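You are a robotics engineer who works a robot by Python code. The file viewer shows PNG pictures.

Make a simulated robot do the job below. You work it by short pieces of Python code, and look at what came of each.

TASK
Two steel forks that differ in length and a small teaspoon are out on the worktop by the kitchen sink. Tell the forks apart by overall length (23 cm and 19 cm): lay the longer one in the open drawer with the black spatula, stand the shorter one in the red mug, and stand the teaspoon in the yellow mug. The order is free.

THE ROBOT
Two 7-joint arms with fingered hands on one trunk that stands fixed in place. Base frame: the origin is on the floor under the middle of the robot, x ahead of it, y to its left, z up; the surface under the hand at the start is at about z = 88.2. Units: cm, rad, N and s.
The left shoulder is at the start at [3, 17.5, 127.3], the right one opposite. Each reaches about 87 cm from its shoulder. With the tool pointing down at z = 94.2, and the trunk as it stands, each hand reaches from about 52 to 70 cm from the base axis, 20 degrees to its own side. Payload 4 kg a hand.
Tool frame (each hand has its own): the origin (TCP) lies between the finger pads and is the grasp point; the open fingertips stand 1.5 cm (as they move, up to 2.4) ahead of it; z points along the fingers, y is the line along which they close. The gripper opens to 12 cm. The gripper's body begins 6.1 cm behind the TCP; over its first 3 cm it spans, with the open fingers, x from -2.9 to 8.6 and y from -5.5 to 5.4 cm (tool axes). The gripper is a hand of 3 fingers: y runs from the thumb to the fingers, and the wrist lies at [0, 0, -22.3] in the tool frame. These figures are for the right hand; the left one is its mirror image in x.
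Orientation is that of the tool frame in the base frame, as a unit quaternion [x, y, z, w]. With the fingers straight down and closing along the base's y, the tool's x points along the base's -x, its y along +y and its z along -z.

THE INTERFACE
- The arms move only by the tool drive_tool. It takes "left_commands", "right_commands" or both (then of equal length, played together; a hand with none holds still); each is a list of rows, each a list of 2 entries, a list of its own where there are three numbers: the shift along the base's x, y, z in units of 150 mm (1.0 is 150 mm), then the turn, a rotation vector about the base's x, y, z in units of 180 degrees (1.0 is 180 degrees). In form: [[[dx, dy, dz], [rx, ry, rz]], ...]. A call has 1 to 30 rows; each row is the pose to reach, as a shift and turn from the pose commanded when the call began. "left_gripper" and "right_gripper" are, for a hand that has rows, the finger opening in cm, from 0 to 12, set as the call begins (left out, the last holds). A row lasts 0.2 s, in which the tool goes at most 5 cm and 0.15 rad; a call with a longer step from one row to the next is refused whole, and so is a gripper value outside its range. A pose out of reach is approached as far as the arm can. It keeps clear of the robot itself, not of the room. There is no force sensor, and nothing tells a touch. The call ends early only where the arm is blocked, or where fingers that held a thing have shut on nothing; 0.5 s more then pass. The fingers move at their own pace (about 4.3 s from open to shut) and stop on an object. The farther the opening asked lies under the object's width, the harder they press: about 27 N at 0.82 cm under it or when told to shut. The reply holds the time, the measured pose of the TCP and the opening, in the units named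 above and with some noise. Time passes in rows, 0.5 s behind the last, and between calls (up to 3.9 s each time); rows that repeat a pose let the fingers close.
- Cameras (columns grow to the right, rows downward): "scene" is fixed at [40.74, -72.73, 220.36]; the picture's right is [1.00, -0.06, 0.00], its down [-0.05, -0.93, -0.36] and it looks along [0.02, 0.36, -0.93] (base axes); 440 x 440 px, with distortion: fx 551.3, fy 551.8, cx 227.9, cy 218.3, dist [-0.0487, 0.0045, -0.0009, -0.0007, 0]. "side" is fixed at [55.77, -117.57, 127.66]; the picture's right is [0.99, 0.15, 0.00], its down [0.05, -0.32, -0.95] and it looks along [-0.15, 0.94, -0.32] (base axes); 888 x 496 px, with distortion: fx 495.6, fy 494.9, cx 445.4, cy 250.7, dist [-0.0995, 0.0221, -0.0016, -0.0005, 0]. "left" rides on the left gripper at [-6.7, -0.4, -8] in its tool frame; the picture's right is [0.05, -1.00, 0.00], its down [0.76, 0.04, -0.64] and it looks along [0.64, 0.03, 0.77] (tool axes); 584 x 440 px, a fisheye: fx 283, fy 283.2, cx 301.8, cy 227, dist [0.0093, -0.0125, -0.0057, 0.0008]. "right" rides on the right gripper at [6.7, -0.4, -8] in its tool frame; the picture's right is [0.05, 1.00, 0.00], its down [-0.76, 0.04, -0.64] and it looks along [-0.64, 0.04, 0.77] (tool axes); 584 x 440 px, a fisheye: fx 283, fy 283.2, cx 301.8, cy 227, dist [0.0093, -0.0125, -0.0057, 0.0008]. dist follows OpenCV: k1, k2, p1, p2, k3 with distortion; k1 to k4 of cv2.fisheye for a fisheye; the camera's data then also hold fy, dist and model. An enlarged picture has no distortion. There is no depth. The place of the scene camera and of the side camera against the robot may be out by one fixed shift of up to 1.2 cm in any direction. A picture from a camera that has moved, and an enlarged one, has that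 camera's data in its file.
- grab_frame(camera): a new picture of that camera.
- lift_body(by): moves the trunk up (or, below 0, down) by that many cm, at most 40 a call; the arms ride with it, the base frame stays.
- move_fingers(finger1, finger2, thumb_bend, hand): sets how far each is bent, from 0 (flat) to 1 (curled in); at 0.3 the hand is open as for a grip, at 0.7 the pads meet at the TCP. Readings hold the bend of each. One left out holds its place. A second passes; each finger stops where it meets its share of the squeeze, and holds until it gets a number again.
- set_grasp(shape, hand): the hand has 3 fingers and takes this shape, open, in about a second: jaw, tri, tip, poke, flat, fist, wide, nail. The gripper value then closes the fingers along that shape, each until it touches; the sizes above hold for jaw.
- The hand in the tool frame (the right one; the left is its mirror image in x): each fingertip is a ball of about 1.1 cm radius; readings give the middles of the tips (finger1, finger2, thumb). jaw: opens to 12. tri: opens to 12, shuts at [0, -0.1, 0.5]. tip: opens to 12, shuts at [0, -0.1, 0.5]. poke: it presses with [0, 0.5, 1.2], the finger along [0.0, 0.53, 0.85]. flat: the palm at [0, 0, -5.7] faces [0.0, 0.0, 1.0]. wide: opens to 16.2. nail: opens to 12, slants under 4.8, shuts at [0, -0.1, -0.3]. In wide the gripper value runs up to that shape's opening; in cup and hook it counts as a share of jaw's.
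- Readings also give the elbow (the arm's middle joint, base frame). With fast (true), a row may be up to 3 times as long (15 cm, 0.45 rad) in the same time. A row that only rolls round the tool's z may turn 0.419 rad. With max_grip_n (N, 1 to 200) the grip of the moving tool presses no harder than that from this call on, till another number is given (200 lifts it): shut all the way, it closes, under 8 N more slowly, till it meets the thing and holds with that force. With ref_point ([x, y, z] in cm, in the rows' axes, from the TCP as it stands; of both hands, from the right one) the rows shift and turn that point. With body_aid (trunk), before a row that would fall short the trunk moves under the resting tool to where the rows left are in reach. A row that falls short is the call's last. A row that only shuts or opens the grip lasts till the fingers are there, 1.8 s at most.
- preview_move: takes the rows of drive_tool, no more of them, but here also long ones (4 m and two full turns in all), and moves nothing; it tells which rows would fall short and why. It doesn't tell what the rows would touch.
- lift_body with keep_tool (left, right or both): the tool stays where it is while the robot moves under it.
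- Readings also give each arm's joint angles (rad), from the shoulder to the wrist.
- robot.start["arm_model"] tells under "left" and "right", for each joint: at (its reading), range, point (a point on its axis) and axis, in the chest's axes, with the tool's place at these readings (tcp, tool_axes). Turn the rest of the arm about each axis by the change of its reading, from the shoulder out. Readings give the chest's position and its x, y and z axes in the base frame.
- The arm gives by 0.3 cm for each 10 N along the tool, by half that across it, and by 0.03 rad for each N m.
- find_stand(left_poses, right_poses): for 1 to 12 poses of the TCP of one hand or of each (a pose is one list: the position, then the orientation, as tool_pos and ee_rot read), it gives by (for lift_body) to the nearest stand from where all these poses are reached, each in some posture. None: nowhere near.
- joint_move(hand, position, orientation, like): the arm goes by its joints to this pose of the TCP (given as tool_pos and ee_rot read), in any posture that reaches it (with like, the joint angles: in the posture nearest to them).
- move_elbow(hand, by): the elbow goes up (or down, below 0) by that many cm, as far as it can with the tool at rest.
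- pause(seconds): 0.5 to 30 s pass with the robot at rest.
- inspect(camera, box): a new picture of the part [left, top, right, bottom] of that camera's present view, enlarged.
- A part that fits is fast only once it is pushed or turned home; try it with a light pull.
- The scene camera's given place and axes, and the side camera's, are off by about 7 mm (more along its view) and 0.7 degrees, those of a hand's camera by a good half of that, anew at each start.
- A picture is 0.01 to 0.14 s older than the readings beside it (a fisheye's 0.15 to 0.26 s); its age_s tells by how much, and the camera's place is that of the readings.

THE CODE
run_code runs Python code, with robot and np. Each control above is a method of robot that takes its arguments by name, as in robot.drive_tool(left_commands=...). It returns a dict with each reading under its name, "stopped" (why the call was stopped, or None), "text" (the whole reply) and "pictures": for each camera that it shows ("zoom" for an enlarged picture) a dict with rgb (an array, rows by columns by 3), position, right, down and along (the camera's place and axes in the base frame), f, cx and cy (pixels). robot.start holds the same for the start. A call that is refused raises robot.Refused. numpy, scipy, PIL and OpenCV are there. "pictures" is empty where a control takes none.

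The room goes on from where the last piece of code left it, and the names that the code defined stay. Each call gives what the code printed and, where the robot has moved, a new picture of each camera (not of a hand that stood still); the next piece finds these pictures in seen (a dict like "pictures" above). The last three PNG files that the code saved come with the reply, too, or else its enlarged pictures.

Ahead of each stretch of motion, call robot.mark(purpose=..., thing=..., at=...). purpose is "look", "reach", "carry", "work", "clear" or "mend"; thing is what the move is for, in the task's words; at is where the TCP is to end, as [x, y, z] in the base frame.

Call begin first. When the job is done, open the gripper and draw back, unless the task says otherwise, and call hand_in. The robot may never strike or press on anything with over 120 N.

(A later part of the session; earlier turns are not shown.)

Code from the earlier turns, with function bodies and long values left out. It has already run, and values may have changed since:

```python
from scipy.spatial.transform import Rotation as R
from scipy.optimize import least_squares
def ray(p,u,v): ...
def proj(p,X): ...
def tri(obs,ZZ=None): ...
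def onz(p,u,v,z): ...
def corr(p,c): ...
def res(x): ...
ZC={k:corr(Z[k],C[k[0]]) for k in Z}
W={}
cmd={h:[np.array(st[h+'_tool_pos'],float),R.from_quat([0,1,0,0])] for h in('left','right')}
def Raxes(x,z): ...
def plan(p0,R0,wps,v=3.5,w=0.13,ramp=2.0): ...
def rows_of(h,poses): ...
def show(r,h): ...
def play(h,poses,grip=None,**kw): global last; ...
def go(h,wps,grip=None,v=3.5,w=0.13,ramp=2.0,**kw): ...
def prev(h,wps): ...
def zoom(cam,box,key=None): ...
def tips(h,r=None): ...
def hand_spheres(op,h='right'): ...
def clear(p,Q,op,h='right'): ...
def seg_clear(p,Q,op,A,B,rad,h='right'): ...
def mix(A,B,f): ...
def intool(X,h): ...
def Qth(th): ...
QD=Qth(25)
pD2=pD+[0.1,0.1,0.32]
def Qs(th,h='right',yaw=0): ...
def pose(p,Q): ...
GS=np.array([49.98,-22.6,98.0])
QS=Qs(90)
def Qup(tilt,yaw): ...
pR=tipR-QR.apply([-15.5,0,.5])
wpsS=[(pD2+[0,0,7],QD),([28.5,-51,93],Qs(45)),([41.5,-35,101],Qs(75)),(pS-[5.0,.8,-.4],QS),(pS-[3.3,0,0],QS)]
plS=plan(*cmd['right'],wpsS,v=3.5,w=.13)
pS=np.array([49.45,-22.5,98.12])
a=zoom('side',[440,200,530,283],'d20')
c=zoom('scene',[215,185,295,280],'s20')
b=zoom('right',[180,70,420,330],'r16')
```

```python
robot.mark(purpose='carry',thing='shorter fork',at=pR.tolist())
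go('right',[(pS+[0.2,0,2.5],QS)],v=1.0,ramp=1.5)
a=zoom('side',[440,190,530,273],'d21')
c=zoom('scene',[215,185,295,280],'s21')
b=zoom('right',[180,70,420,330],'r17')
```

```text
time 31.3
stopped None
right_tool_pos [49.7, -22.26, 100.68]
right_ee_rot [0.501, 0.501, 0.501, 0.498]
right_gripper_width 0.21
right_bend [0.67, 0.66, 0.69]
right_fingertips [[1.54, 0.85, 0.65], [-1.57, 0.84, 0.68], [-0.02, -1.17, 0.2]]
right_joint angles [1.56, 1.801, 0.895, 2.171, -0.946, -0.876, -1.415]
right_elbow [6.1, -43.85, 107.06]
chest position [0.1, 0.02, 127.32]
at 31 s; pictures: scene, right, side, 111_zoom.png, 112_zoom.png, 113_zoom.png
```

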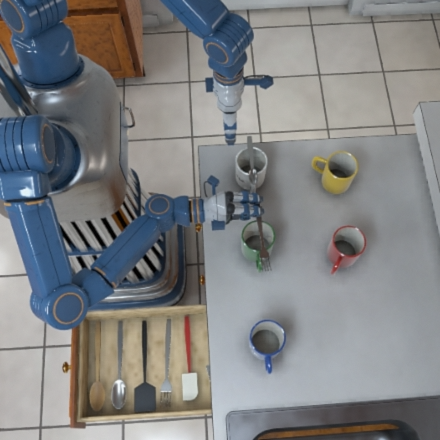

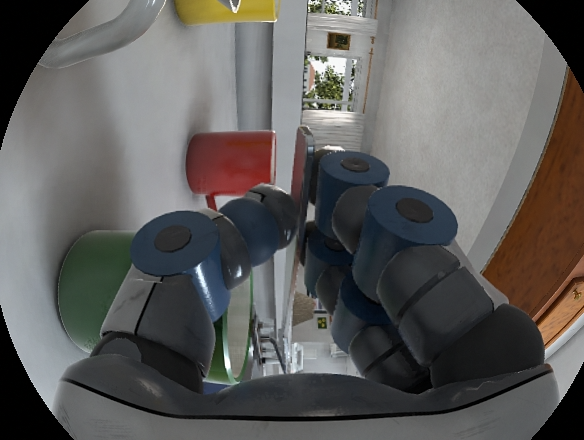

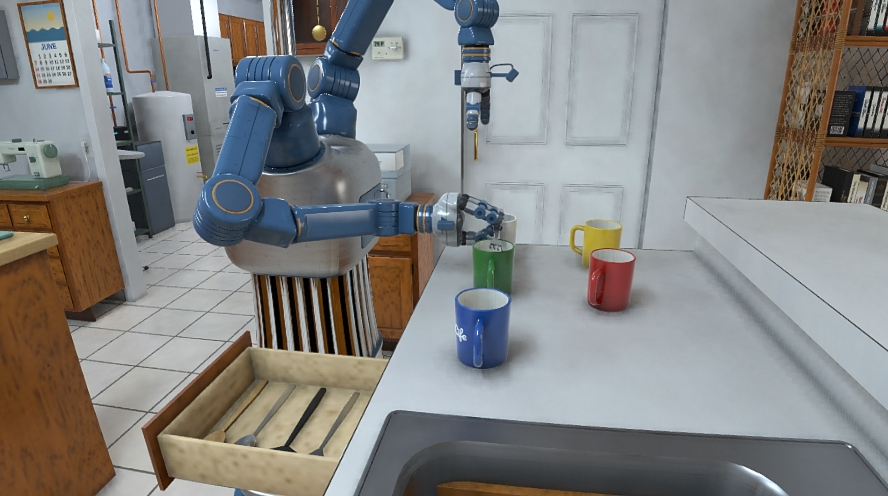

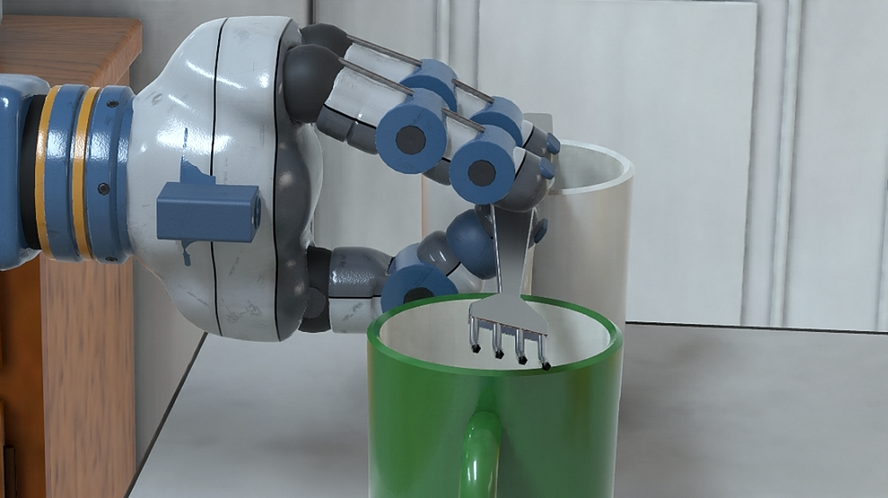

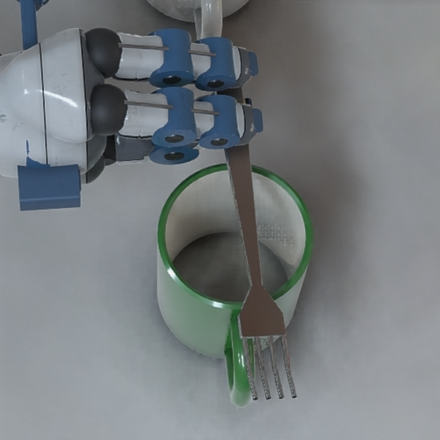

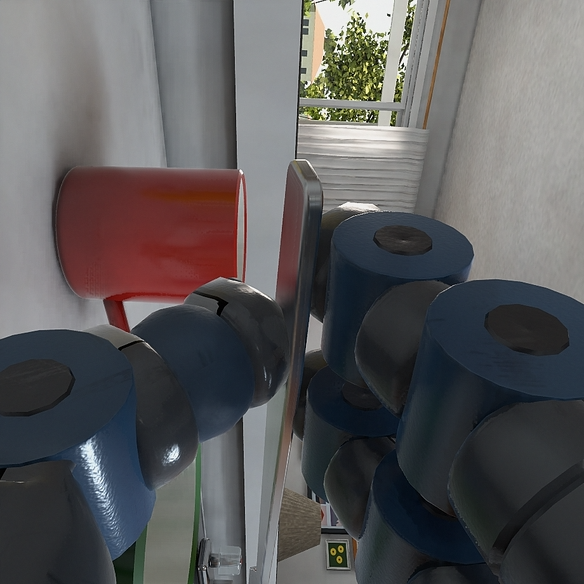

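```python
HS={}
for nme,o in {'t1':dict(s21=(255,398),d21=(476,349)),'t4':dict(s21=(295,396),d21=(546,366)),'neck':dict(s21=(256,286),d21=(509,293)),'bL':dict(s21=(241,335),d21=(469,315)),'bR':dict(s21=(285,335),d21=(549,335))}.items():
    X,e=tri(o,ZC);HS[nme]=intool(X,'right');print(nme,X,e,HS[nme])
for z in(88.6,89,89.4):
    print(z,np.linalg.norm(onz(ZC['l1'],262,170,z)-onz(ZC['l1'],262,373,z)),'red floor far edge r',np.linalg.norm((onz(ZC['s5'],224,315,z)-W['red'])[:2]),'green',np.linalg.norm((onz(ZC['s21'],228,233,z)-W['green'])[:2]))
def util_pts(tip,neck,wdir,L,hw,hl,sh):
    a=(neck-tip)/np.linalg.norm(neck-tip);pts=[]
    for s in np.arange(0,L+.1,.5):
        half=np.interp(s,sh[0],sh[1]);pts+=[tip+s*a+half*wdir,tip+s*a-half*wdir]
    return np.array(pts),a
tipS=(HS['t1']+HS['t4'])/2;wS=HS['bR']-HS['bL'];wS/=np.linalg.norm(wS)
ptsS,aS=util_pts(tipS,np.array([0,-.1,.55]),wS,19,0,0,([0,4.7,5.9,15.3,19],[1.2,1.2,.3,.75,.55]))
print(aS)
def lean(a_tool,tilt,az,head):
    t,z,h=np.radians([tilt,az,head]);A=np.array([np.sin(t)*np.cos(z),np.sin(t)*np.sin(z),np.cos(t)])
    zt=np.array([np.cos(h),np.sin(h),0]);zt[2]=-(zt@A)/A[2]
    Q=Raxes(A,zt);return R.align_vectors([A],[Q.apply(a_tool)])[0]*Q
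def mugclear(p,Q,pts,c):
    X=p+Q.apply(pts);m=X[:,2]<97.9
    return (round(3.58-np.linalg.norm(X[m,:2]-c,axis=1).max(),2) if m.any() else None, round(X[:,2].min(),2))
cR=W['red'][:2];e45=np.array([np.cos(np.radians(45)),np.sin(np.radians(45)),0])
def at_tip(tip_tool,X,Q): return np.array(X)-Q.apply(tip_tool)
Q1=lean(aS,18,45,0);Q2=lean(aS,29,45,0)
pA=at_tip(tipS,np.r_[cR,99.8]+0.6*e45,Q1)
pB=at_tip(tipS,np.r_[cR,89.7]-2.0*e45,Q2)
pl1=plan(*cmd['right'],[([57,-23.5,108],mix(QS,Q1,.25)),(pA+[-3,.3,1.2],mix(QS,Q1,.85)),(pA,Q1)],v=2.8,w=.11)
pl2=plan(pA,Q1,[(pB,Q2)],v=1.5,w=.08)
for p,Q in pl1+pl2: print(p,p+Q.apply(tipS),clear(p,Q,0),mugclear(p,Q,ptsS,cR),'wrist',p+Q.apply([0,0,-22.3]),'cam',p+Q.apply([9,0,-10]))
print(robot.preview_move(right_commands=rows_of('right',pl1+pl2))['text'])
```

```text
t1 [ 50.05 -38.   100.56] [0.01 0.01] [-15.74  -0.12   0.35]
t4 [ 52.03 -37.9  100.12] [0.03 0.03] [-15.64  -0.56   2.33]
neck [ 50.62 -32.21 100.37] [0. 0.] [-9.95 -0.31  0.92]
bL [ 49.63 -34.73 100.47] [0.02 0.02] [-12.47  -0.21  -0.07]
bR [ 51.9  -34.7   99.94] [0.03 0.03] [-12.44  -0.74   2.2 ]
88.6 6.8450361397427075 red floor far edge r 3.4012255716869286 green 3.4018104151036037
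89 6.773340001745581 red floor far edge r 3.259129167761575 green 3.257445480967601
89.4 6.70164386374846 red floor far edge r 3.1192289603885235 green 3.1131437326612486
[ 1.    0.02 -0.05]
[ 50.22 -22.56 101.27] [ 51.5  -38.24 100.53] {'green': 0.25} (None, np.float64(100.25)) wrist [ 27.92 -22.47 101.37] cam [ 40.25 -13.52 101.55]
[ 51.36 -22.68 102.57] [ 52.51 -38.31 101.01] {'green': 0.6} (None, np.float64(100.72)) wrist [ 29.06 -22.44 102.87] cam [ 41.46 -13.6  103.4 ]
[ 53.11 -22.9  104.48] [ 54.05 -38.37 101.67] {'green': 2.22} (None, np.float64(101.37)) wrist [ 30.83 -22.44 105.11] cam [ 43.34 -13.81 106.16]
[ 54.95 -23.17 106.3 ] [ 55.66 -38.36 102.2 ] {} (None, np.float64(101.89)) wrist [ 32.68 -22.51 107.29] cam [ 45.32 -14.13 108.87]
[ 56.93 -23.49 107.95] [ 57.37 -38.26 102.51] {} (None, np.float64(102.19)) wrist [ 34.69 -22.64 109.34] cam [ 47.46 -14.6  111.46]
[ 58.8  -23.86 109.34] [ 58.93 -38.03 102.46] {} (None, np.float64(102.12)) wrist [ 36.61 -22.86 111.2 ] cam [ 49.53 -15.24 113.88]
[ 60.71 -24.34 110.75] [ 60.51 -37.75 102.49] {} (None, np.float64(102.14)) wrist [ 38.56 -23.23 113.09] cam [ 51.64 -16.09 116.29]
[ 62.64 -24.89 112.12] [ 62.1  -37.4  102.57] {} (None, np.float64(102.21)) wrist [ 40.55 -23.71 114.95] cam [ 53.79 -17.1  118.61]
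[ 64.56 -25.46 113.38] [ 63.67 -36.95 102.65] {} (None, np.float64(102.29)) wrist [ 42.54 -24.26 116.71] cam [ 55.94 -18.24 120.77]
[ 66.45 -26.02 114.48] [ 65.22 -36.37 102.67] {} (None, np.float64(102.31)) wrist [ 44.51 -24.86 118.29] cam [ 58.06 -19.45 122.7 ]
[ 68.3  -26.52 115.34] [ 66.72 -35.63 102.59] {} (None, np.float64(102.22)) wrist [ 46.44 -25.45 119.64] cam [ 60.15 -20.7  124.32]
[ 70.08 -26.94 115.91] [ 68.15 -34.71 102.35] {} (None, np.float64(101.97)) wrist [ 48.31 -26.   120.67] cam [ 62.16 -21.92 125.56]
[ 71.76 -27.22 116.11] [ 69.49 -33.58 101.88] {} (None, np.float64(101.51)) wrist [ 50.09 -26.47 121.33] cam [ 64.08 -23.09 126.36]
[ 73.31 -27.4  115.75] [ 70.72 -32.27 101.  ] {} (None, np.float64(100.63)) wrist [ 51.75 -26.88 121.4 ] cam [ 65.86 -24.21 126.48]
[ 74.29 -27.49 115.22] [ 71.48 -31.35 100.21] {} (None, np.float64(99.84)) wrist [ 52.79 -27.14 121.14] cam [ 66.99 -24.95 126.23]
[ 74.77 -27.52 114.91] [ 71.86 -30.87  99.8 ] {} (None, np.float64(99.44)) wrist [ 53.31 -27.27 120.97] cam [ 67.54 -25.31 126.04]
[ 74.78 -27.52 114.45] [ 71.78 -30.94  99.37] {} (None, np.float64(99.0)) wrist [ 53.35 -27.27 120.63] cam [ 67.61 -25.26 125.61]
[ 74.79 -27.51 113.51] [ 71.62 -31.1   98.51] {} (None, np.float64(98.12)) wrist [ 53.44 -27.26 119.95] cam [ 67.76 -25.16 124.74]
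[ 74.81 -27.49 112.11] [ 71.38 -31.33  97.22] {} (np.float64(2.21), np.float64(96.81)) wrist [ 53.58 -27.24 118.94] cam [ 67.97 -25.   123.43]
[ 74.82 -27.48 110.71] [ 71.14 -31.56  95.95] {} (np.float64(1.98), np.float64(95.51)) wrist [ 53.73 -27.22 117.93] cam [ 68.19 -24.84 122.11]
[ 74.84 -27.46 109.31] [ 70.91 -31.79  94.68] {} (np.float64(1.68), np.float64(94.22)) wrist [ 53.88 -27.19 116.91] cam [ 68.4  -24.68 120.79]
[ 74.86 -27.45 107.9 ] [ 70.68 -32.02  93.42] {} (np.float64(1.51), np.float64(92.94)) wrist [ 54.04 -27.16 115.89] cam [ 68.62 -24.52 119.46]
[ 74.88 -27.43 106.5 ] [ 70.46 -32.25  92.18] {} (np.float64(1.21), np.float64(91.67)) wrist [ 54.21 -27.11 114.86] cam [ 68.84 -24.35 118.12]
[ 74.9  -27.42 105.1 ] [ 70.24 -32.48  90.93] {} (np.float64(0.92), np.float64(90.4)) wrist [ 54.38 -27.06 113.84] cam [ 69.06 -24.18 116.78]
[ 74.91 -27.41 104.17] [ 70.09 -32.63  90.11] {} (np.float64(0.72), np.float64(89.57)) wrist [ 54.5  -27.03 113.15] cam [ 69.2  -24.07 115.88]
[ 74.92 -27.4  103.7 ] [ 70.02 -32.7   89.7 ] {} (np.float64(0.61), np.float64(89.15)) wrist [ 54.57 -27.01 112.8 ] cam [ 69.28 -24.02 115.43]
every row is in reach
right fingertips at the last pose, as now bent (base frame): [[76.2, -27.5, 105.0], [75.0, -28.6, 102.4], [74.9, -26.2, 103.3]]
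at 31 s; pictures: scene, side
```

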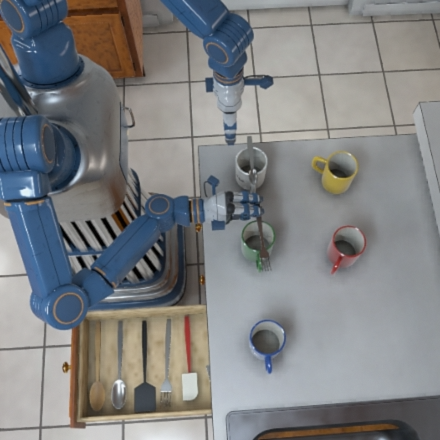

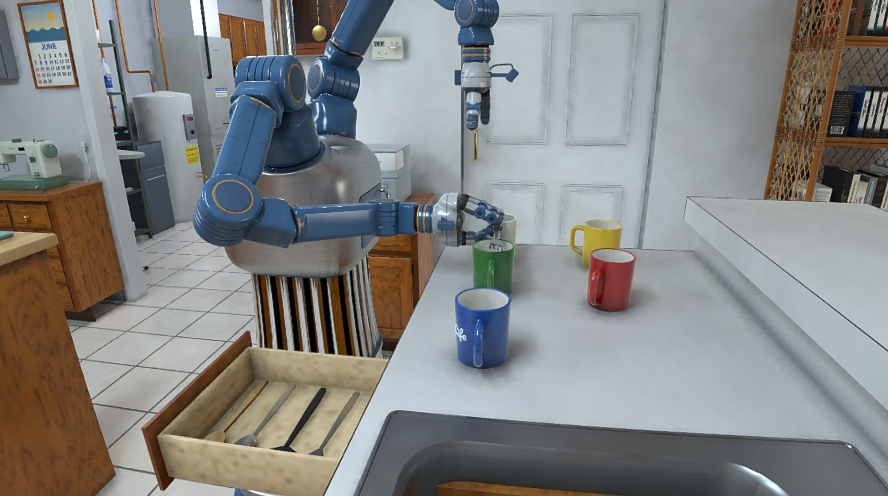

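```python
cmd['right'][0]=np.array([49.68,-22.29,100.63])
robot.mark(purpose='carry',thing='shorter fork',at=pB.tolist())
go('right',[([50.3,-22.3,103.6],mix(QS,Q1,.05)),([58,-25.5,109],mix(QS,Q1,.33)),(pA+[-3,.1,.7],mix(QS,Q1,.85)),(pA,Q1)],v=2.8,w=.11)
p,Q=cmd['right'];print('want',p)
a=zoom('side',[540,120,700,320],'d22');print(proj(a,p+Q.apply(HS['t1'])),proj(a,p+Q.apply(HS['t4'])))
c=zoom('scene',[305,180,400,280],'s22');print(proj(c,p+Q.apply(HS['t1'])),proj(c,p+Q.apply(HS['t4'])))
b=zoom('right',[180,110,420,400],'r18')
```

```text
time 35.6
stopped None
right_tool_pos [74.74, -27.65, 115.01]
right_ee_rot [0.793, 0.089, 0.598, 0.075]
right_gripper_width 0.21
right_bend [0.67, 0.66, 0.69]
right_fingertips [[1.6, 0.83, 0.74], [-1.57, 0.82, 0.67], [-0.02, -1.17, 0.2]]
right_joint angles [0.941, 1.71, 1.66, 1.51, 0.339, -0.737, -1.019]
right_elbow [25.43, -39.06, 114.97]
chest position [0.11, 0.02, 127.31]
want [ 74.77 -27.52 114.91]
[416.73 307.5 ] [442.32 313.89]
[204.15 251.7 ] [236.48 245.38]
at 36 s; pictures: scene, right, side, 118_zoom.png, 119_zoom.png, 120_zoom.png
```

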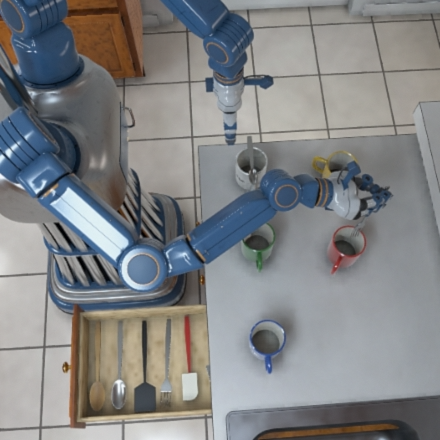

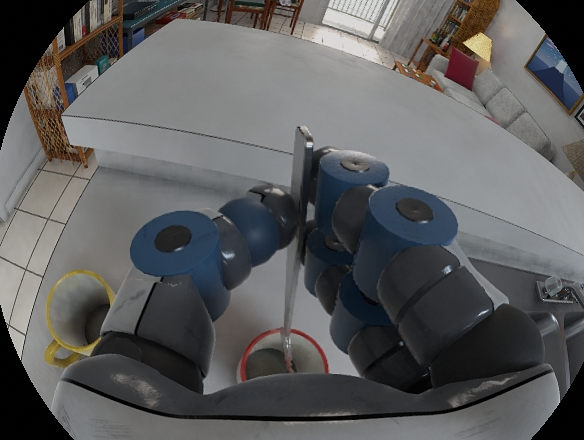

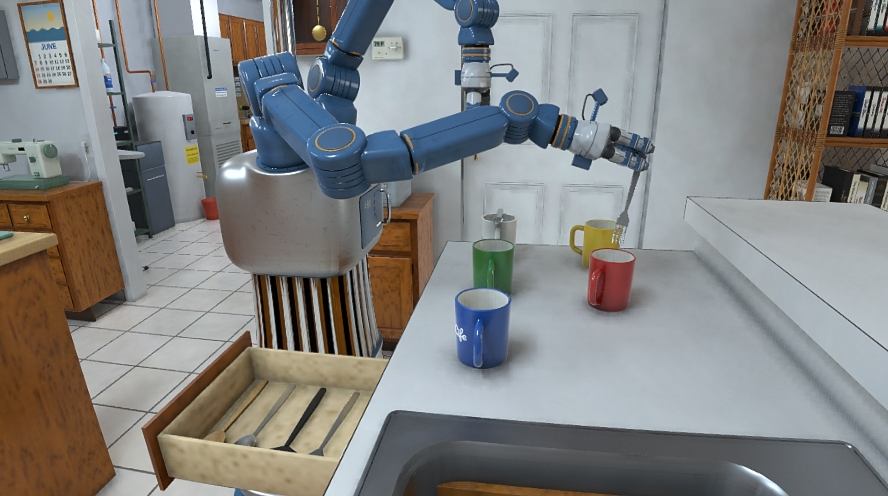

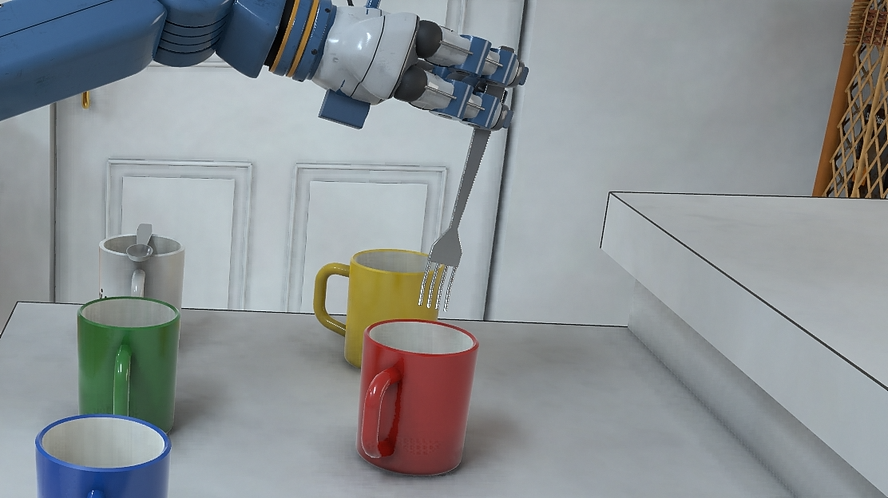

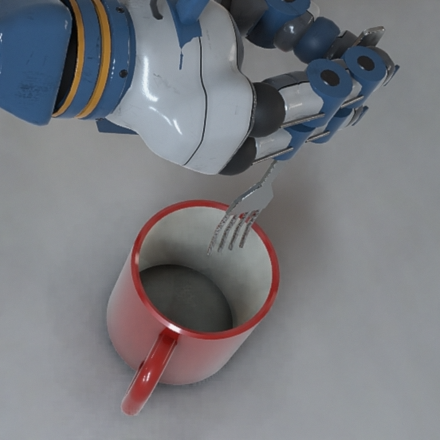

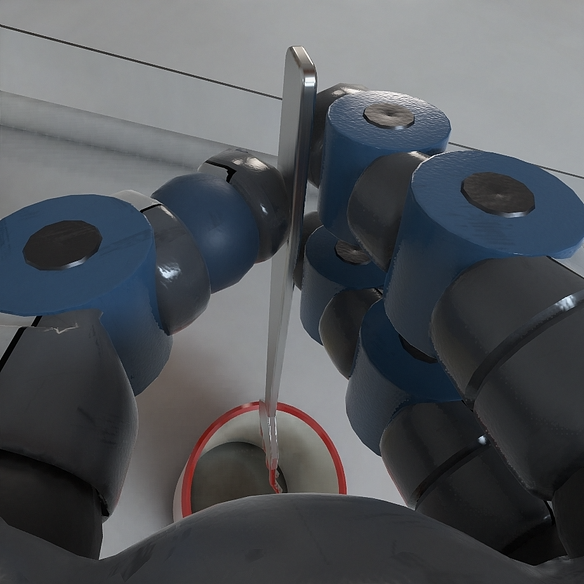

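```python
X1=tri(dict(d22=(420,304),s22=(208,252)),ZC)[0];X4=tri(dict(d22=(446,309),s22=(241,246)),ZC)[0]
dlt=(X1+X4)/2-(p+Q.apply(tipS));print(dlt)
pB2=pB-dlt
go('right',[(pB2,Q2)],v=1.5,w=.08)
a=zoom('side',[560,190,690,320],'d23')
c=zoom('scene',[305,180,400,280],'s23')
b=zoom('right',[180,110,420,400],'r19')
```

```text
[ 0.15 -0.18  0.38]
time 38.0
stopped None
right_tool_pos [74.65, -27.36, 103.39]
right_ee_rot [0.827, 0.146, 0.532, 0.106]
right_gripper_width 0.21
right_bend [0.67, 0.66, 0.69]
right_fingertips [[1.49, 0.82, 0.7], [-1.68, 0.85, 0.7], [-0.02, -1.17, 0.2]]
right_joint angles [0.929, 1.765, 1.501, 1.367, 0.325, -0.668, -1.091]
right_elbow [25.63, -37.98, 112.85]
chest position [0.11, 0.03, 127.34]
at 38 s; pictures: scene, right, side, 123_zoom.png, 124_zoom.png, 125_zoom.png
```

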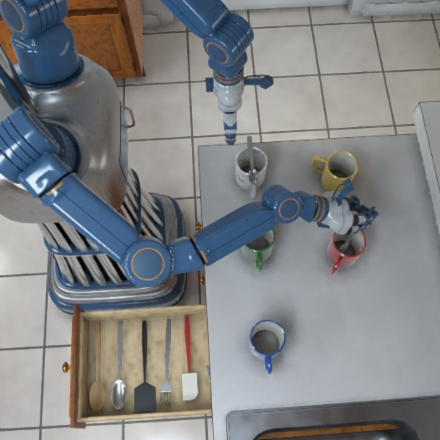

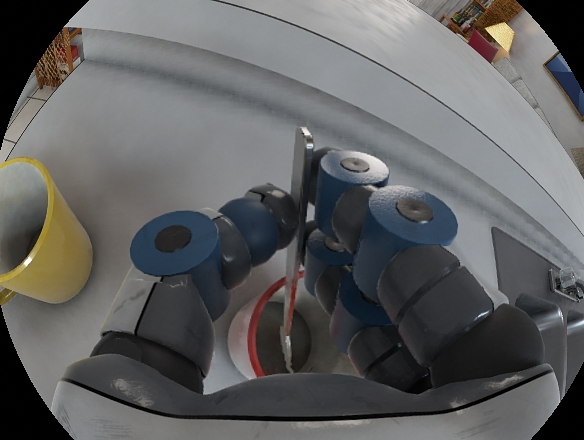

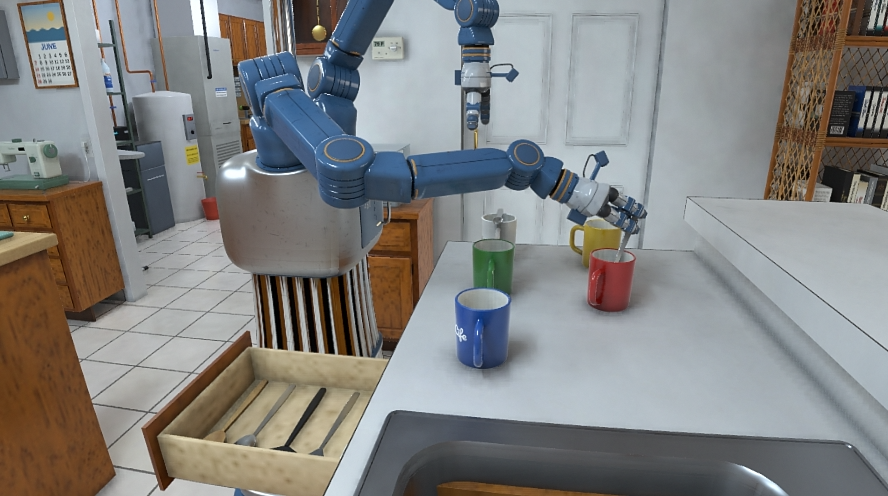

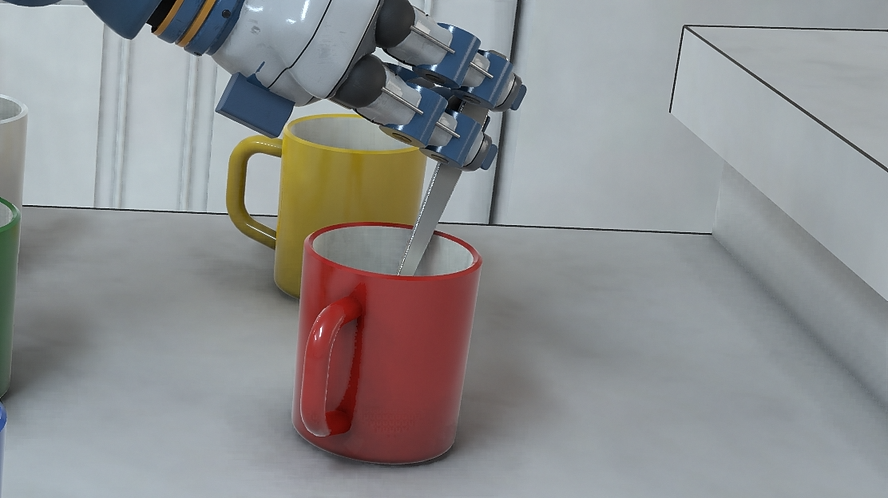

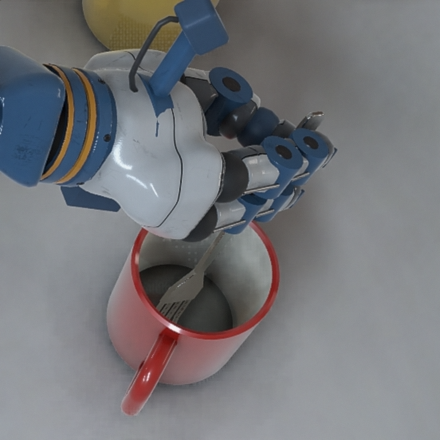

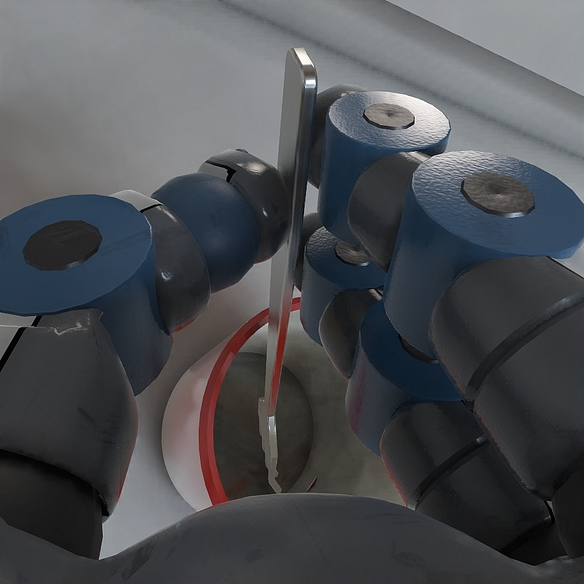

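```python
robot.mark(purpose='clear',thing='shorter fork',at=[55,-42,116])
play('right',[tuple(cmd['right'])],grip=4.0)
c=zoom('scene',[305,180,400,280],'s24')
GT=np.array([49.87,-3.35,97.93])
for th,yaw in((80,-5),(85,-5),(90,-5)):
    QT=Qs(th,'right',yaw);pT=GT-QT.apply([0,-.12,.47]);print(th,pT,clear(pT,QT,2,'left'),clear(pT,QT,.2,'left'))
    aT=np.array([1,0,0.]);tipT=np.array([-12.2,0,.5])
    QY1=lean(aT,15,20,-5);QY2=lean(aT,22,20,-5)
    pY1=at_tip(tipT,np.r_[W['yel'][:2],99.8],QY1);pY2=at_tip(tipT,np.r_[W['yel'][:2]-[2,.7],89.6],QY2)
    print(pY2,clear(pY2,QY2,2,'left'))
    L0=cmd['left'][1]
    prev('left',[([45,0,107],mix(L0,QT,.7)),(pT+[-4,1,0],QT),(pT,QT),(pT+[0,0,3],QT),(pY1,QY1),(pY2,QY2)])
```

```text
time 39.6
stopped None
right_tool_pos [74.68, -27.36, 103.35]
right_ee_rot [0.827, 0.146, 0.532, 0.106]
right_gripper_width 3.91
right_bend [0.57, 0.57, 0.57]
right_fingertips [[1.54, 2.96, 0.49], [-1.51, 3.02, 0.46], [0.02, -3.24, 0.3]]
right_joint angles [0.927, 1.765, 1.501, 1.363, 0.325, -0.667, -1.093]
right_elbow [25.63, -37.98, 112.85]
chest position [0.11, 0.03, 127.34]
80 [49.43 -3.31 98.13] {'white': 0.26} {'white': 0.22}
[ 74.38 -10.28 101.08] {'yel': 1.15, 'yel_h': 2.78}
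every row is in reach
left fingertips at the last pose, as now bent (base frame): [[74.1, -17.5, 100.6], [75.1, -17.2, 103.4], [74.9, -3.2, 99.9]]
85 [49.41 -3.31 98.09] {'white': 0.22} {'white': 0.21}
[ 74.38 -10.28 101.08] {'yel': 1.15, 'yel_h': 2.78}
every row is in reach
left fingertips at the last pose, as now bent (base frame): [[74.1, -17.5, 100.6], [75.1, -17.2, 103.4], [74.9, -3.2, 99.9]]
90 [49.4  -3.31 98.05] {'white': 0.18} {'white': 0.18}
[ 74.38 -10.28 101.08] {'yel': 1.15, 'yel_h': 2.78}
every row is in reach
left fingertips at the last pose, as now bent (base frame): [[74.1, -17.5, 100.6], [75.1, -17.2, 103.4], [74.9, -3.2, 99.9]]
at 40 s; pictures: scene, right, side, 128_zoom.png
```

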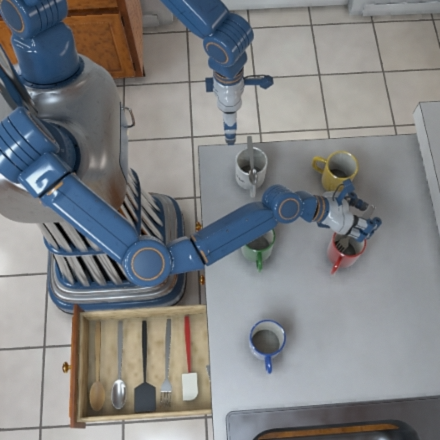

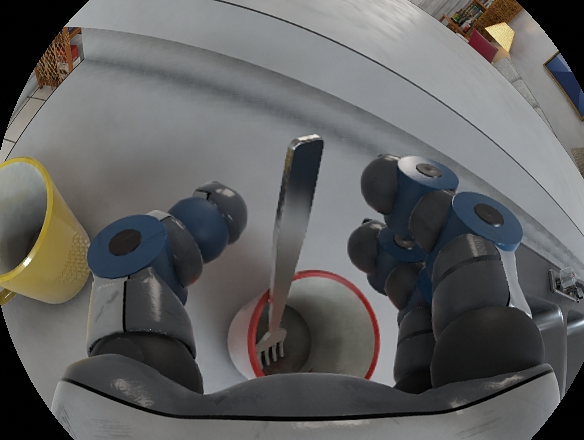

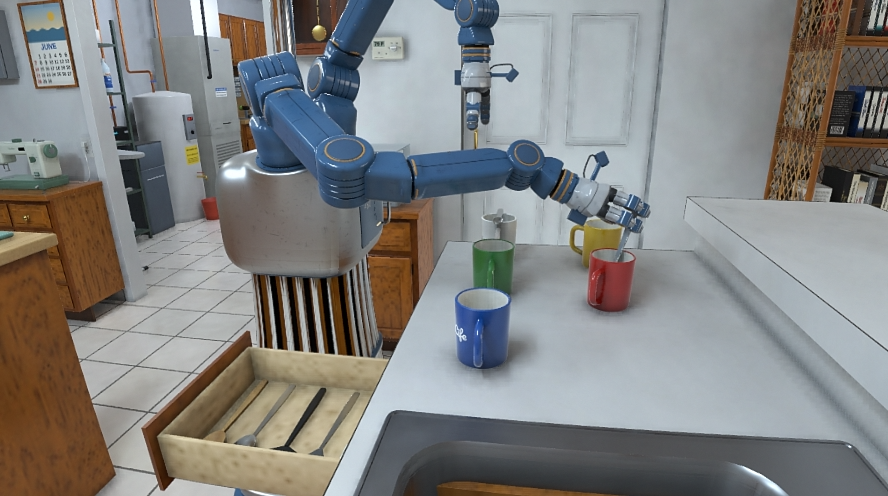

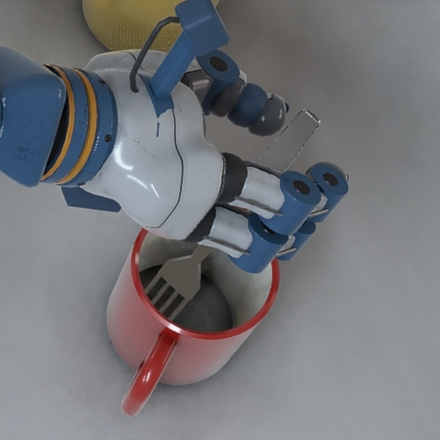

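```python
p,Q=cmd['right']
robot.mark(purpose='clear',thing='shorter fork',at=[48,-47,118])
go('right',[(p+Q.apply([0,0,-5.5]),Q),([48,-47,118],Q)],grip=12,v=3.2)
QT=Qs(85,'right',-5);pT=GT-QT.apply([0,-.12,.47]);L0=cmd['left'][1]
wpsT=[([47.5,1.0,108],mix(L0,QT,.75)),(pT+[-1,5.6,2.0],QT),(pT+[-.8,4.8,0],QT)]
plT=plan(*cmd['left'],wpsT,v=3,w=.125)
for i,(p,Q) in enumerate(plT):
    op=max(2,12-2.8*.2*i);print(p,clear(p,Q,op,'left'),seg_clear(p,Q,op,W['T_end'],W['T_tip'],.7,'left'),p+Q.apply([0,0,-22.3]))
print(robot.preview_move(left_commands=rows_of('left',plT+[(pT,QT)]))['text'])
a=zoom('side',[560,190,690,320],'d24')
c=zoom('scene',[215,122,290,197],'s25')
```

```text
time 43.2
stopped None
right_tool_pos [47.85, -47.02, 118.25]
right_ee_rot [0.827, 0.145, 0.532, 0.107]
right_gripper_width 11.9
right_bend [0.3, 0.3, 0.27]
right_fingertips [[1.56, 7.02, 0.6], [-1.46, 7.01, 0.4], [0.05, -7.25, 0.31]]
right_joint angles [1.871, 1.295, 1.714, 2.101, 1.072, -0.552, -1.426]
right_elbow [-2.89, -50.58, 125.35]
chest position [0.11, 0.07, 127.25]
[ 44.34  -6.26 118.89] {} 18.57 [ 43.82  -6.73 141.18]
[ 44.53  -5.74 118.74] {} 18.2 [ 42.92  -7.11 140.94]
[ 44.8  -5.  118.4] {} 17.53 [ 41.5   -7.59 140.3 ]
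[ 45.07  -4.29 117.92] {} 16.72 [ 40.01  -7.95 139.33]
[ 45.33  -3.62 117.3 ] {} 15.81 [ 38.49  -8.17 138.03]
[ 45.59  -2.97 116.56] {} 14.81 [ 36.95  -8.24 136.44]
[ 45.84  -2.36 115.72] {} 13.73 [ 35.43  -8.14 134.57]
[ 46.09  -1.78 114.79] {} 12.6 [ 33.95  -7.87 132.47]
[ 46.34  -1.24 113.77] {} 11.43 [ 32.53  -7.43 130.15]
[ 46.58  -0.72 112.69] {} 10.24 [ 31.21  -6.8  127.66]
[ 46.82  -0.24 111.55] {} 9.05 [ 30.    -6.   125.01]
[ 47.05   0.21 110.37] {} 7.85 [ 28.93  -5.03 122.25]
[ 47.29   0.63 109.16] {} 6.72 [ 28.01  -3.89 119.42]
[ 47.51   1.02 107.93] {} 5.72 [ 27.27  -2.6  116.55]
[ 47.73   1.42 106.51] {} 4.71 [ 26.7   -1.13 113.49]
[ 47.93   1.81 104.8 ] {} 3.64 [ 26.32   0.49 110.16]
[ 48.13   2.12 102.83] {} 2.78 [ 26.16   2.17 106.64]
[ 48.35   2.28 100.67] {} 2.37 [ 26.23   3.82 102.98]
[48.53  1.92 98.96] {} 1.87 [ 26.4    3.86 100.9 ]
[48.61  1.49 98.09] {} 0.92 [ 26.48   3.43 100.03]
left hand would fall short: row 19 (row 19: joint 5, 7 at its end (1 is at the shoulder); short by 0.9 cm and 0.017 rad; another posture of the arm reaches the last pose; with body_aid the robot looks for a place from which the rows are in reach)
left fingertips at the last pose, as now bent (base frame): [[50.4, -4.9, 105.1], [50.6, -1.9, 105.1], [49.1, -3.3, 90.9]]
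at 43 s; pictures: scene, right, side, 135_zoom.png, 136_zoom.png
```

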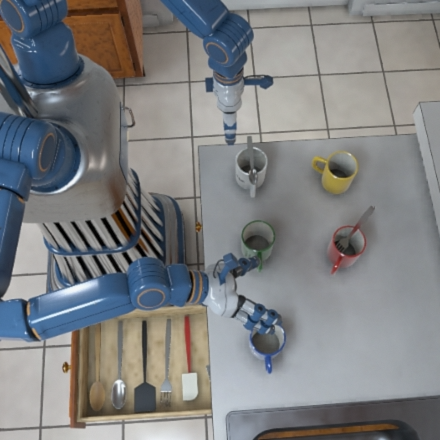

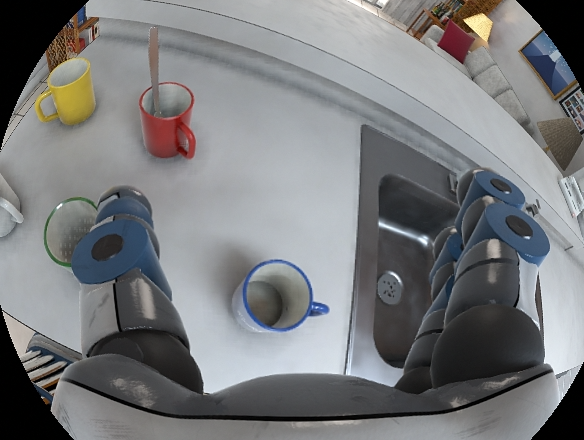

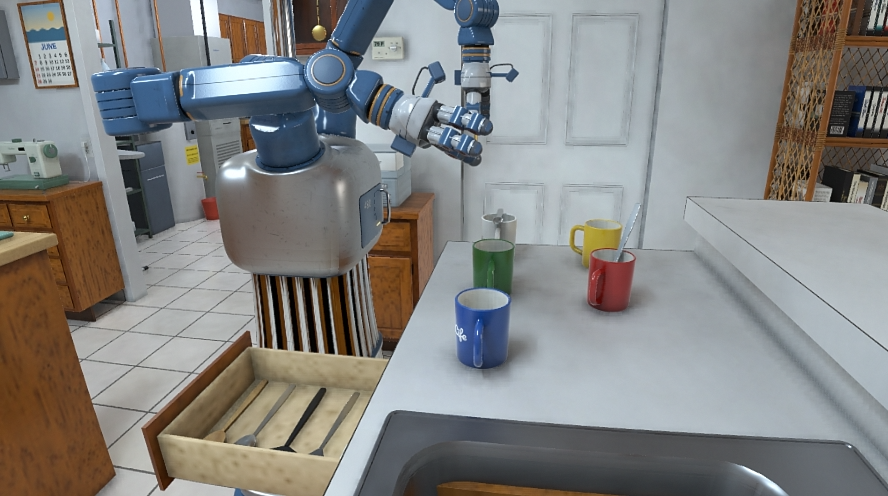

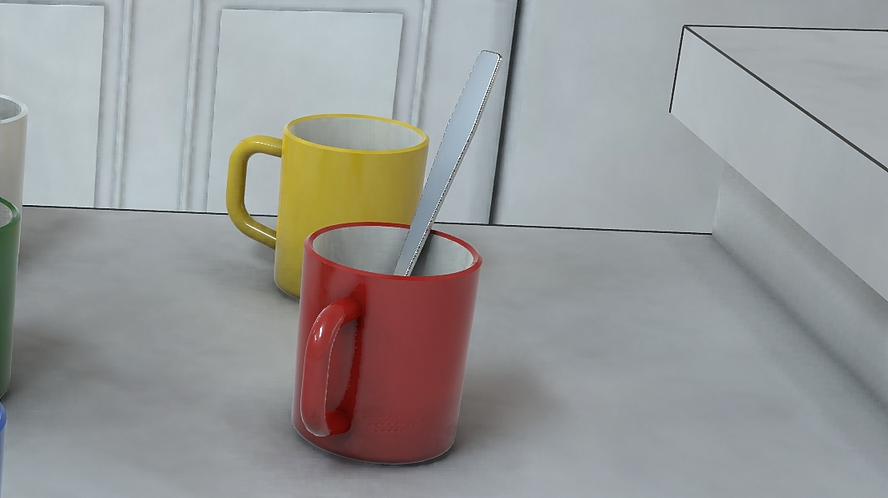

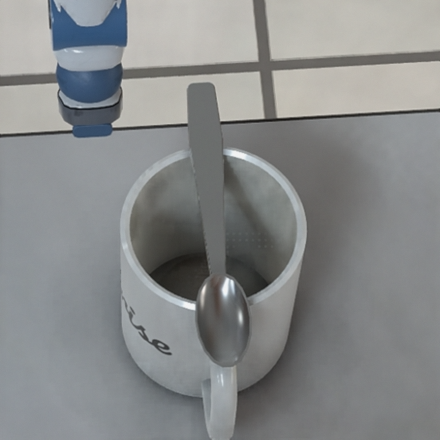

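```python
AM=robot.start['arm_model']['left'];chest=np.array(last['chest position'])
def fk(q,AM=AM):
    Rm=R.identity();t=np.zeros(3);pts=[]
    for i in range(7):
        a=np.array(AM['axis'][i]);pt=np.array(AM['point'][i]);pts.append(Rm.apply(pt)+t+chest)
        Ri=R.from_rotvec(a*(q[i]-AM['at'][i]));t=t+Rm.apply(pt-Ri.apply(pt));Rm=Rm*Ri
    return Rm.apply(AM['tcp'])+t+chest,Rm*R.from_matrix(np.array(AM['tool_axes']).T),np.array(pts)
lo,hi=np.array(AM['range']).T
def ik(p,Q,q0,ez):
    def f(q):
        a,b,pts=fk(q);return np.r_[a-p,20*(b*Q.inv()).as_rotvec(),0.1*(pts[3][2]-ez)]
    s=least_squares(f,np.clip(q0,lo+1e-3,hi-1e-3),bounds=(lo,hi));return s.x,s.cost
for nm,(p,Q) in {'grasp':(pT,QT),'above':(pY1,QY1),'in':(pY2,QY2)}.items():
    for ez in (105,112,120,128):
        for q0 in ([-1,1.8,-1,2,1,-1,1.5],[-1,1.8,-1,2,-2,1,-1.5]):
            q,c=ik(p,Q,np.array(q0,float),ez);print(nm,ez,q,round(c,3),fk(q)[2][3])
```

```text
grasp 105 [-1.49  2.06 -0.79  1.98  0.99 -0.94  0.81] 1.133 [  7.95 -14.74 120.05]
grasp 105 [-1.49  2.06 -0.79  1.98 -2.16  0.94 -2.33] 1.133 [  7.93 -14.74 120.05]
grasp 112 [-1.49  2.06 -0.79  1.98  0.99 -0.94  0.81] 0.324 [  7.93 -14.74 120.05]
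grasp 112 [-1.49  2.06 -0.79  1.98 -2.16  0.94 -2.33] 0.324 [  7.92 -14.75 120.05]
grasp 120 [-1.49  2.06 -0.79  1.98  0.98 -0.93  0.81] 0.0 [  7.91 -14.75 120.05]
grasp 120 [-1.49  2.06 -0.79  1.98 -2.16  0.93 -2.33] 0.0 [  7.9  -14.75 120.05]
grasp 128 [-1.11  1.76 -0.57  1.98  0.83 -1.33  0.48] 0.0 [ 19.18 -11.75 128.  ]
grasp 128 [-1.11  1.76 -0.57  1.98 -2.31  1.33 -2.66] 0.0 [ 19.15 -11.77 128.  ]
above 105 [-0.97  2.06 -1.74  1.15 -0.39 -0.25  0.63] 1.246 [ 22.83  -8.65 120.78]
above 105 [-0.93  2.06 -1.7   1.07 -2.86  0.14 -3.  ] 11.489 [ 23.54  -8.01 120.44]
above 112 [-0.97  2.06 -1.74  1.16 -0.4  -0.25  0.63] 0.386 [ 22.82  -8.66 120.79]
above 112 [-0.93  2.06 -1.7   1.07 -2.86  0.14 -3.  ] 10.653 [ 23.52  -8.02 120.44]
above 120 [-0.97  2.06 -1.74  1.16 -0.4  -0.25  0.64] 0.003 [ 22.8   -8.67 120.79]
above 120 [-0.94  2.06 -1.7   1.07 -2.86  0.14 -3.  ] 10.298 [ 23.5   -8.04 120.45]
above 128 [-0.95  1.79 -1.3   1.16  0.39 -0.25 -0.62] 0.0 [ 24.6   -8.04 128.  ]
above 128 [-0.94  2.06 -1.7   1.07 -2.86  0.14 -3.  ] 10.582 [ 23.48  -8.06 120.45]
in 105 [-0.87  2.06 -1.51  0.99  0.01 -0.14  0.12] 1.03 [ 24.6   -6.79 119.35]
in 105 [-0.87  2.06 -1.54  0.93 -2.86  0.05 -3.  ] 17.583 [ 24.78  -6.65 119.39]
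in 112 [-0.88  2.06 -1.51  0.99  0.   -0.15  0.13] 0.271 [ 24.58  -6.81 119.36]
in 112 [-0.87  2.06 -1.54  0.93 -2.86  0.05 -3.  ] 16.82 [ 24.74  -6.68 119.4 ]
in 120 [-0.87  2.03 -1.46  0.99  0.13 -0.15 -0.06] 0.0 [ 24.8   -6.82 120.  ]
in 120 [-0.87  2.06 -1.54  0.94 -2.86  0.06 -3.  ] 16.548 [ 24.71  -6.72 119.41]
in 128 [-0.67  1.67 -0.67  0.99  0.81 -0.43 -1.6 ] 0.0 [ 30.27  -1.91 128.  ]
in 128 [-0.87  2.06 -1.54  0.94 -2.86  0.06 -3.  ] 16.915 [ 24.67  -6.75 119.42]
at 43 s; pictures: none, as the robot has not moved
```

```python
for nm,(p,Q) in {'grasp':(pT,QT),'above':(pY1,QY1),'in':(pY2,QY2)}.items():
    for ez in (108,118,128,135):
        for q0 in ([1,1.8,1,2,-1,-1,1.5],[1,1.8,1,2,2,1,-1.5]):
            q,c=ik(p,Q,np.array(q0,float),ez);print(nm,ez,q,round(c,3),fk(q)[2][3])
```

```text
grasp 108 [ 0.67  1.93  0.71  1.98 -0.65 -1.58 -1.39] 0.0 [ 28.17  28.48 108.  ]
grasp 108 [ 0.67  1.93  0.71  1.98 -0.65 -1.58 -1.39] 0.0 [ 28.17  28.48 108.  ]
grasp 118 [ 0.29  1.69  0.47  1.98 -0.31 -1.81 -0.97] 0.0 [ 34.83  22.64 118.  ]
grasp 118 [ 0.29  1.69  0.47  1.98 -0.31 -1.81 -0.97] 0.0 [ 34.83  22.64 118.  ]
grasp 128 [-0.24  1.53  0.07  1.98  0.21 -1.84 -0.35] 0.0 [ 35.42   9.02 128.  ]
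grasp 128 [-0.24  1.53  0.07  1.98  0.21 -1.84 -0.35] 0.0 [ 35.42   9.02 128.  ]
grasp 135 [-0.69  1.57 -0.27  1.99  0.58 -1.65  0.11] 0.084 [ 29.28  -2.91 130.94]
grasp 135 [-0.69  1.57 -0.27  1.99  0.58 -1.65  0.11] 0.084 [ 29.28  -2.91 130.94]
above 108 [ 0.19  2.06  1.74  1.16 -0.24 -0.95  2.77] 0.095 [ 32.86  14.45 112.35]
above 108 [ 0.19  2.06  1.72  1.15  2.86  0.94 -0.32] 0.252 [ 32.84  14.29 112.34]
above 118 [ 0.19  1.88  1.45  1.16 -0.09 -0.98  3.  ] 0.013 [ 34.72  16.38 116.45]
above 118 [ 0.18  2.06  1.72  1.14  2.86  0.94 -0.32] 0.316 [ 32.85  14.19 112.39]
above 128 [ 0.19  1.87  1.43  1.15 -0.06 -0.98  3.  ] 0.648 [ 34.85  16.44 116.85]
above 128 [ 0.18  2.06  1.72  1.14  2.86  0.95 -0.32] 1.375 [ 32.87  14.09 112.43]
above 135 [ 0.19  1.86  1.42  1.15 -0.05 -0.98  3.  ] 1.663 [ 34.95  16.48 117.13]
above 135 [ 0.18  2.06  1.73  1.13  2.86  0.95 -0.32] 2.709 [ 32.87  14.02 112.47]
in 108 [ 0.19  2.06  1.52  1.   -0.16 -0.87  3.  ] 0.104 [ 32.52  14.1  111.75]
in 108 [0.19 2.06 1.45 0.97 2.86 0.85 0.02] 1.075 [ 32.4   14.   111.55]
in 118 [ 0.19  2.06  1.53  0.99 -0.16 -0.87  3.  ] 0.227 [ 32.53  13.99 111.8 ]
in 118 [0.19 2.06 1.45 0.97 2.86 0.85 0.02] 1.218 [ 32.41  13.89 111.6 ]
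in 128 [ 0.18  2.06  1.53  0.98 -0.16 -0.87  3.  ] 1.344 [ 32.56  13.89 111.88]
in 128 [0.18 2.06 1.46 0.96 2.86 0.85 0.02] 2.355 [ 32.42  13.77 111.65]
in 135 [ 0.18  2.05  1.51  0.98 -0.14 -0.87  3.  ] 2.709 [ 32.69  13.93 112.12]
in 135 [0.18 2.06 1.46 0.96 2.86 0.85 0.02] 3.744 [ 32.43  13.69 111.68]
at 43 s; pictures: none, as the robot has not moved
```

```python
qs=np.array(last['left_joint angles']);pPre=pT+[-.8,4.8,0]
qg,c=ik(pT+[-1,5.6,2.5],QT,np.array([-.24,1.53,.07,1.98,.21,-1.84,-.35]),130);print(qg,c)
for f in np.linspace(0,1,9):
    a,b,pts=fk(qs+(qg-qs)*f);print(round(f,2),a,b.apply([0,0,1]),b.apply([1,0,0]),pts[3])
tail=[(pT,QT),(pT+[0,0,3],QT),(pY1,QY1),(pY2,QY2)]
for dy in (-3,0,3):
    wp=[]
    for f in (.25,.5,.75):
        a,b,_=fk(qs+(qg-qs)*f);lin=cmd['left'][0]*(1-f)+(pT+[-1,5.6,2.5])*f
        wp.append((lin+[3*np.sin(np.pi*f),dy*np.sin(np.pi*f),2*np.sin(np.pi*f)],b))
    wp+=[(pT+[-1,5.6,2.5],QT),(pPre,QT)]
    pp=plan(*cmd['left'],wp,v=3,w=.13)
    print(dy,len(pp),robot.preview_move(left_commands=rows_of('left',pp+tail))['text'].split('\n')[0])
```

```text
[-0.11  1.42  0.04  2.16  0.08 -1.9  -0.36] 1.1663555002725541e-27
0.0 [ 44.31  -6.45 118.93] [ 0. -0. -1.] [-1.  0. -0.] [ 21.83  10.46 154.06]
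0.12 [ 47.52  -9.24 112.68] [ 0.12 -0.16 -0.98] [-0.95  0.27 -0.16] [ 24.44   9.92 151.86]
0.25 [ 50.08 -11.1  107.59] [ 0.26 -0.3  -0.92] [-0.81  0.46 -0.38] [ 26.95   9.72 149.37]
0.38 [ 52.02 -11.8  103.7 ] [ 0.41 -0.4  -0.82] [-0.59  0.57 -0.57] [ 29.28   9.86 146.61]
0.5 [ 53.28 -11.19 101.  ] [ 0.56 -0.45 -0.7 ] [-0.33  0.65 -0.68] [ 31.36  10.31 143.61]
0.62 [53.72 -9.25 99.4 ] [ 0.71 -0.44 -0.55] [-0.08  0.73 -0.68] [ 33.15  11.03 140.41]
0.75 [53.15 -6.13 98.83] [ 0.84 -0.36 -0.4 ] [ 0.1   0.83 -0.54] [ 34.59  11.98 137.04]
0.88 [51.41 -2.14 99.24] [ 0.94 -0.24 -0.25] [ 0.16  0.94 -0.3 ] [ 35.64  13.1  133.56]
1.0 [ 48.41   2.29 100.59] [ 0.99 -0.09 -0.09] [ 0.09  1.   -0.  ] [ 36.27  14.35 130.  ]
-3 24 every row is in reach
0 24 every row is in reach
3 24 every row is in reach
at 43 s; pictures: scene, side
```

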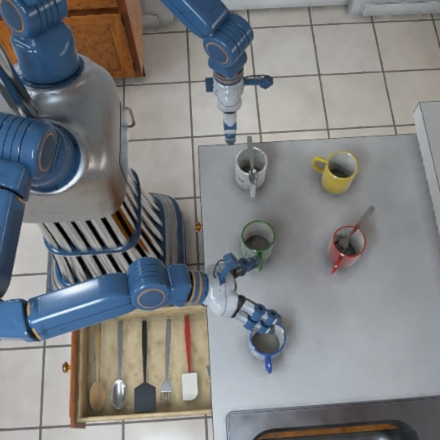

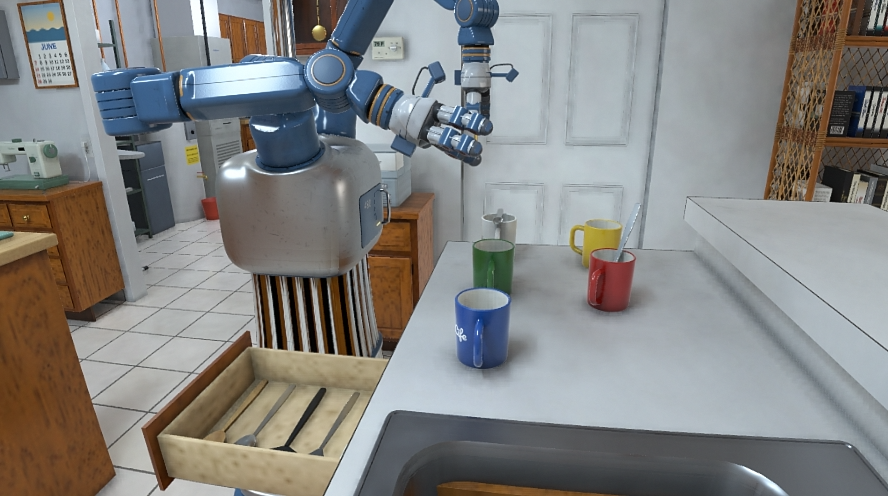

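```python
wp=[]
for f in (.25,.5,.75):
    a,b,_=fk(qs+(qg-qs)*f);lin=cmd['left'][0]*(1-f)+(pT+[-1,5.6,2.5])*f
    wp.append((lin+[3*np.sin(np.pi*f),-1*np.sin(np.pi*f),2*np.sin(np.pi*f)],b))
wp+=[(pT+[-1,5.6,2.5],QT),(pPre,QT)]
plT=plan(*cmd['left'],wp,v=3,w=.13)
worst=9
for i,(p,Q) in enumerate(plT):
    op=max(2,12-2.5*.2*i);cl=clear(p,Q,op,'left');sc=seg_clear(p,Q,op,W['T_end'],W['T_tip'],.7,'left');worst=min([worst,sc]+list(cl.values()))
print('least clearance',worst)
assert worst>.7
robot.mark(purpose='reach',thing='teaspoon',at=pT.tolist())
play('left',plT,grip=2.0)
print('want',cmd['left'][0],cmd['left'][1].as_quat().round(3).tolist());print(tips('left'))
a=zoom('side',[440,175,530,258],'d25');print(proj(a,tips('left')),proj(a,W['T_end']))
c=zoom('scene',[205,105,290,195],'s26');print(proj(c,tips('left')),proj(c,W['T_end']))
b=zoom('left',[170,0,430,280],'l3');print(proj(b,tips('left')),proj(b,W['T_end']),b['f'])
```

```text
least clearance 0.92
time 48.3
stopped None
left_tool_pos [48.53, 1.41, 97.98]
left_ee_rot [0.543, 0.497, 0.457, 0.499]
left_gripper_width 1.98
left_bend [0.64, 0.64, 0.63]
left_fingertips [[-1.51, 1.96, 0.53], [1.61, 1.98, 0.49], [-0.05, -2.17, 0.36]]
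left_joint angles [-0.953, 1.731, -0.553, 2.08, 0.717, -1.513, 0.508]
left_elbow [23.18, -9.12, 128.17]
chest position [0.1, 0.01, 127.17]
want [48.61  1.49 98.09] [0.544, 0.498, 0.456, 0.498]
[[49.09 -0.16 99.89]
 [49.32  2.96 99.91]
 [48.7   1.35 95.79]]
[[519.21 147.88]
 [529.39 129.87]
 [509.01 236.82]] [535.83 204.56]
[[210.7  108.75]
 [210.77  56.35]
 [199.02 124.72]] [227.17 152.83]
[[215.51 439.51]
 [234.79 537.  ]
 [393.42 486.18]] [291.82 353.22] 427.3
at 48 s; pictures: scene, left, side, 143_zoom.png, 144_zoom.png, 145_zoom.png
```

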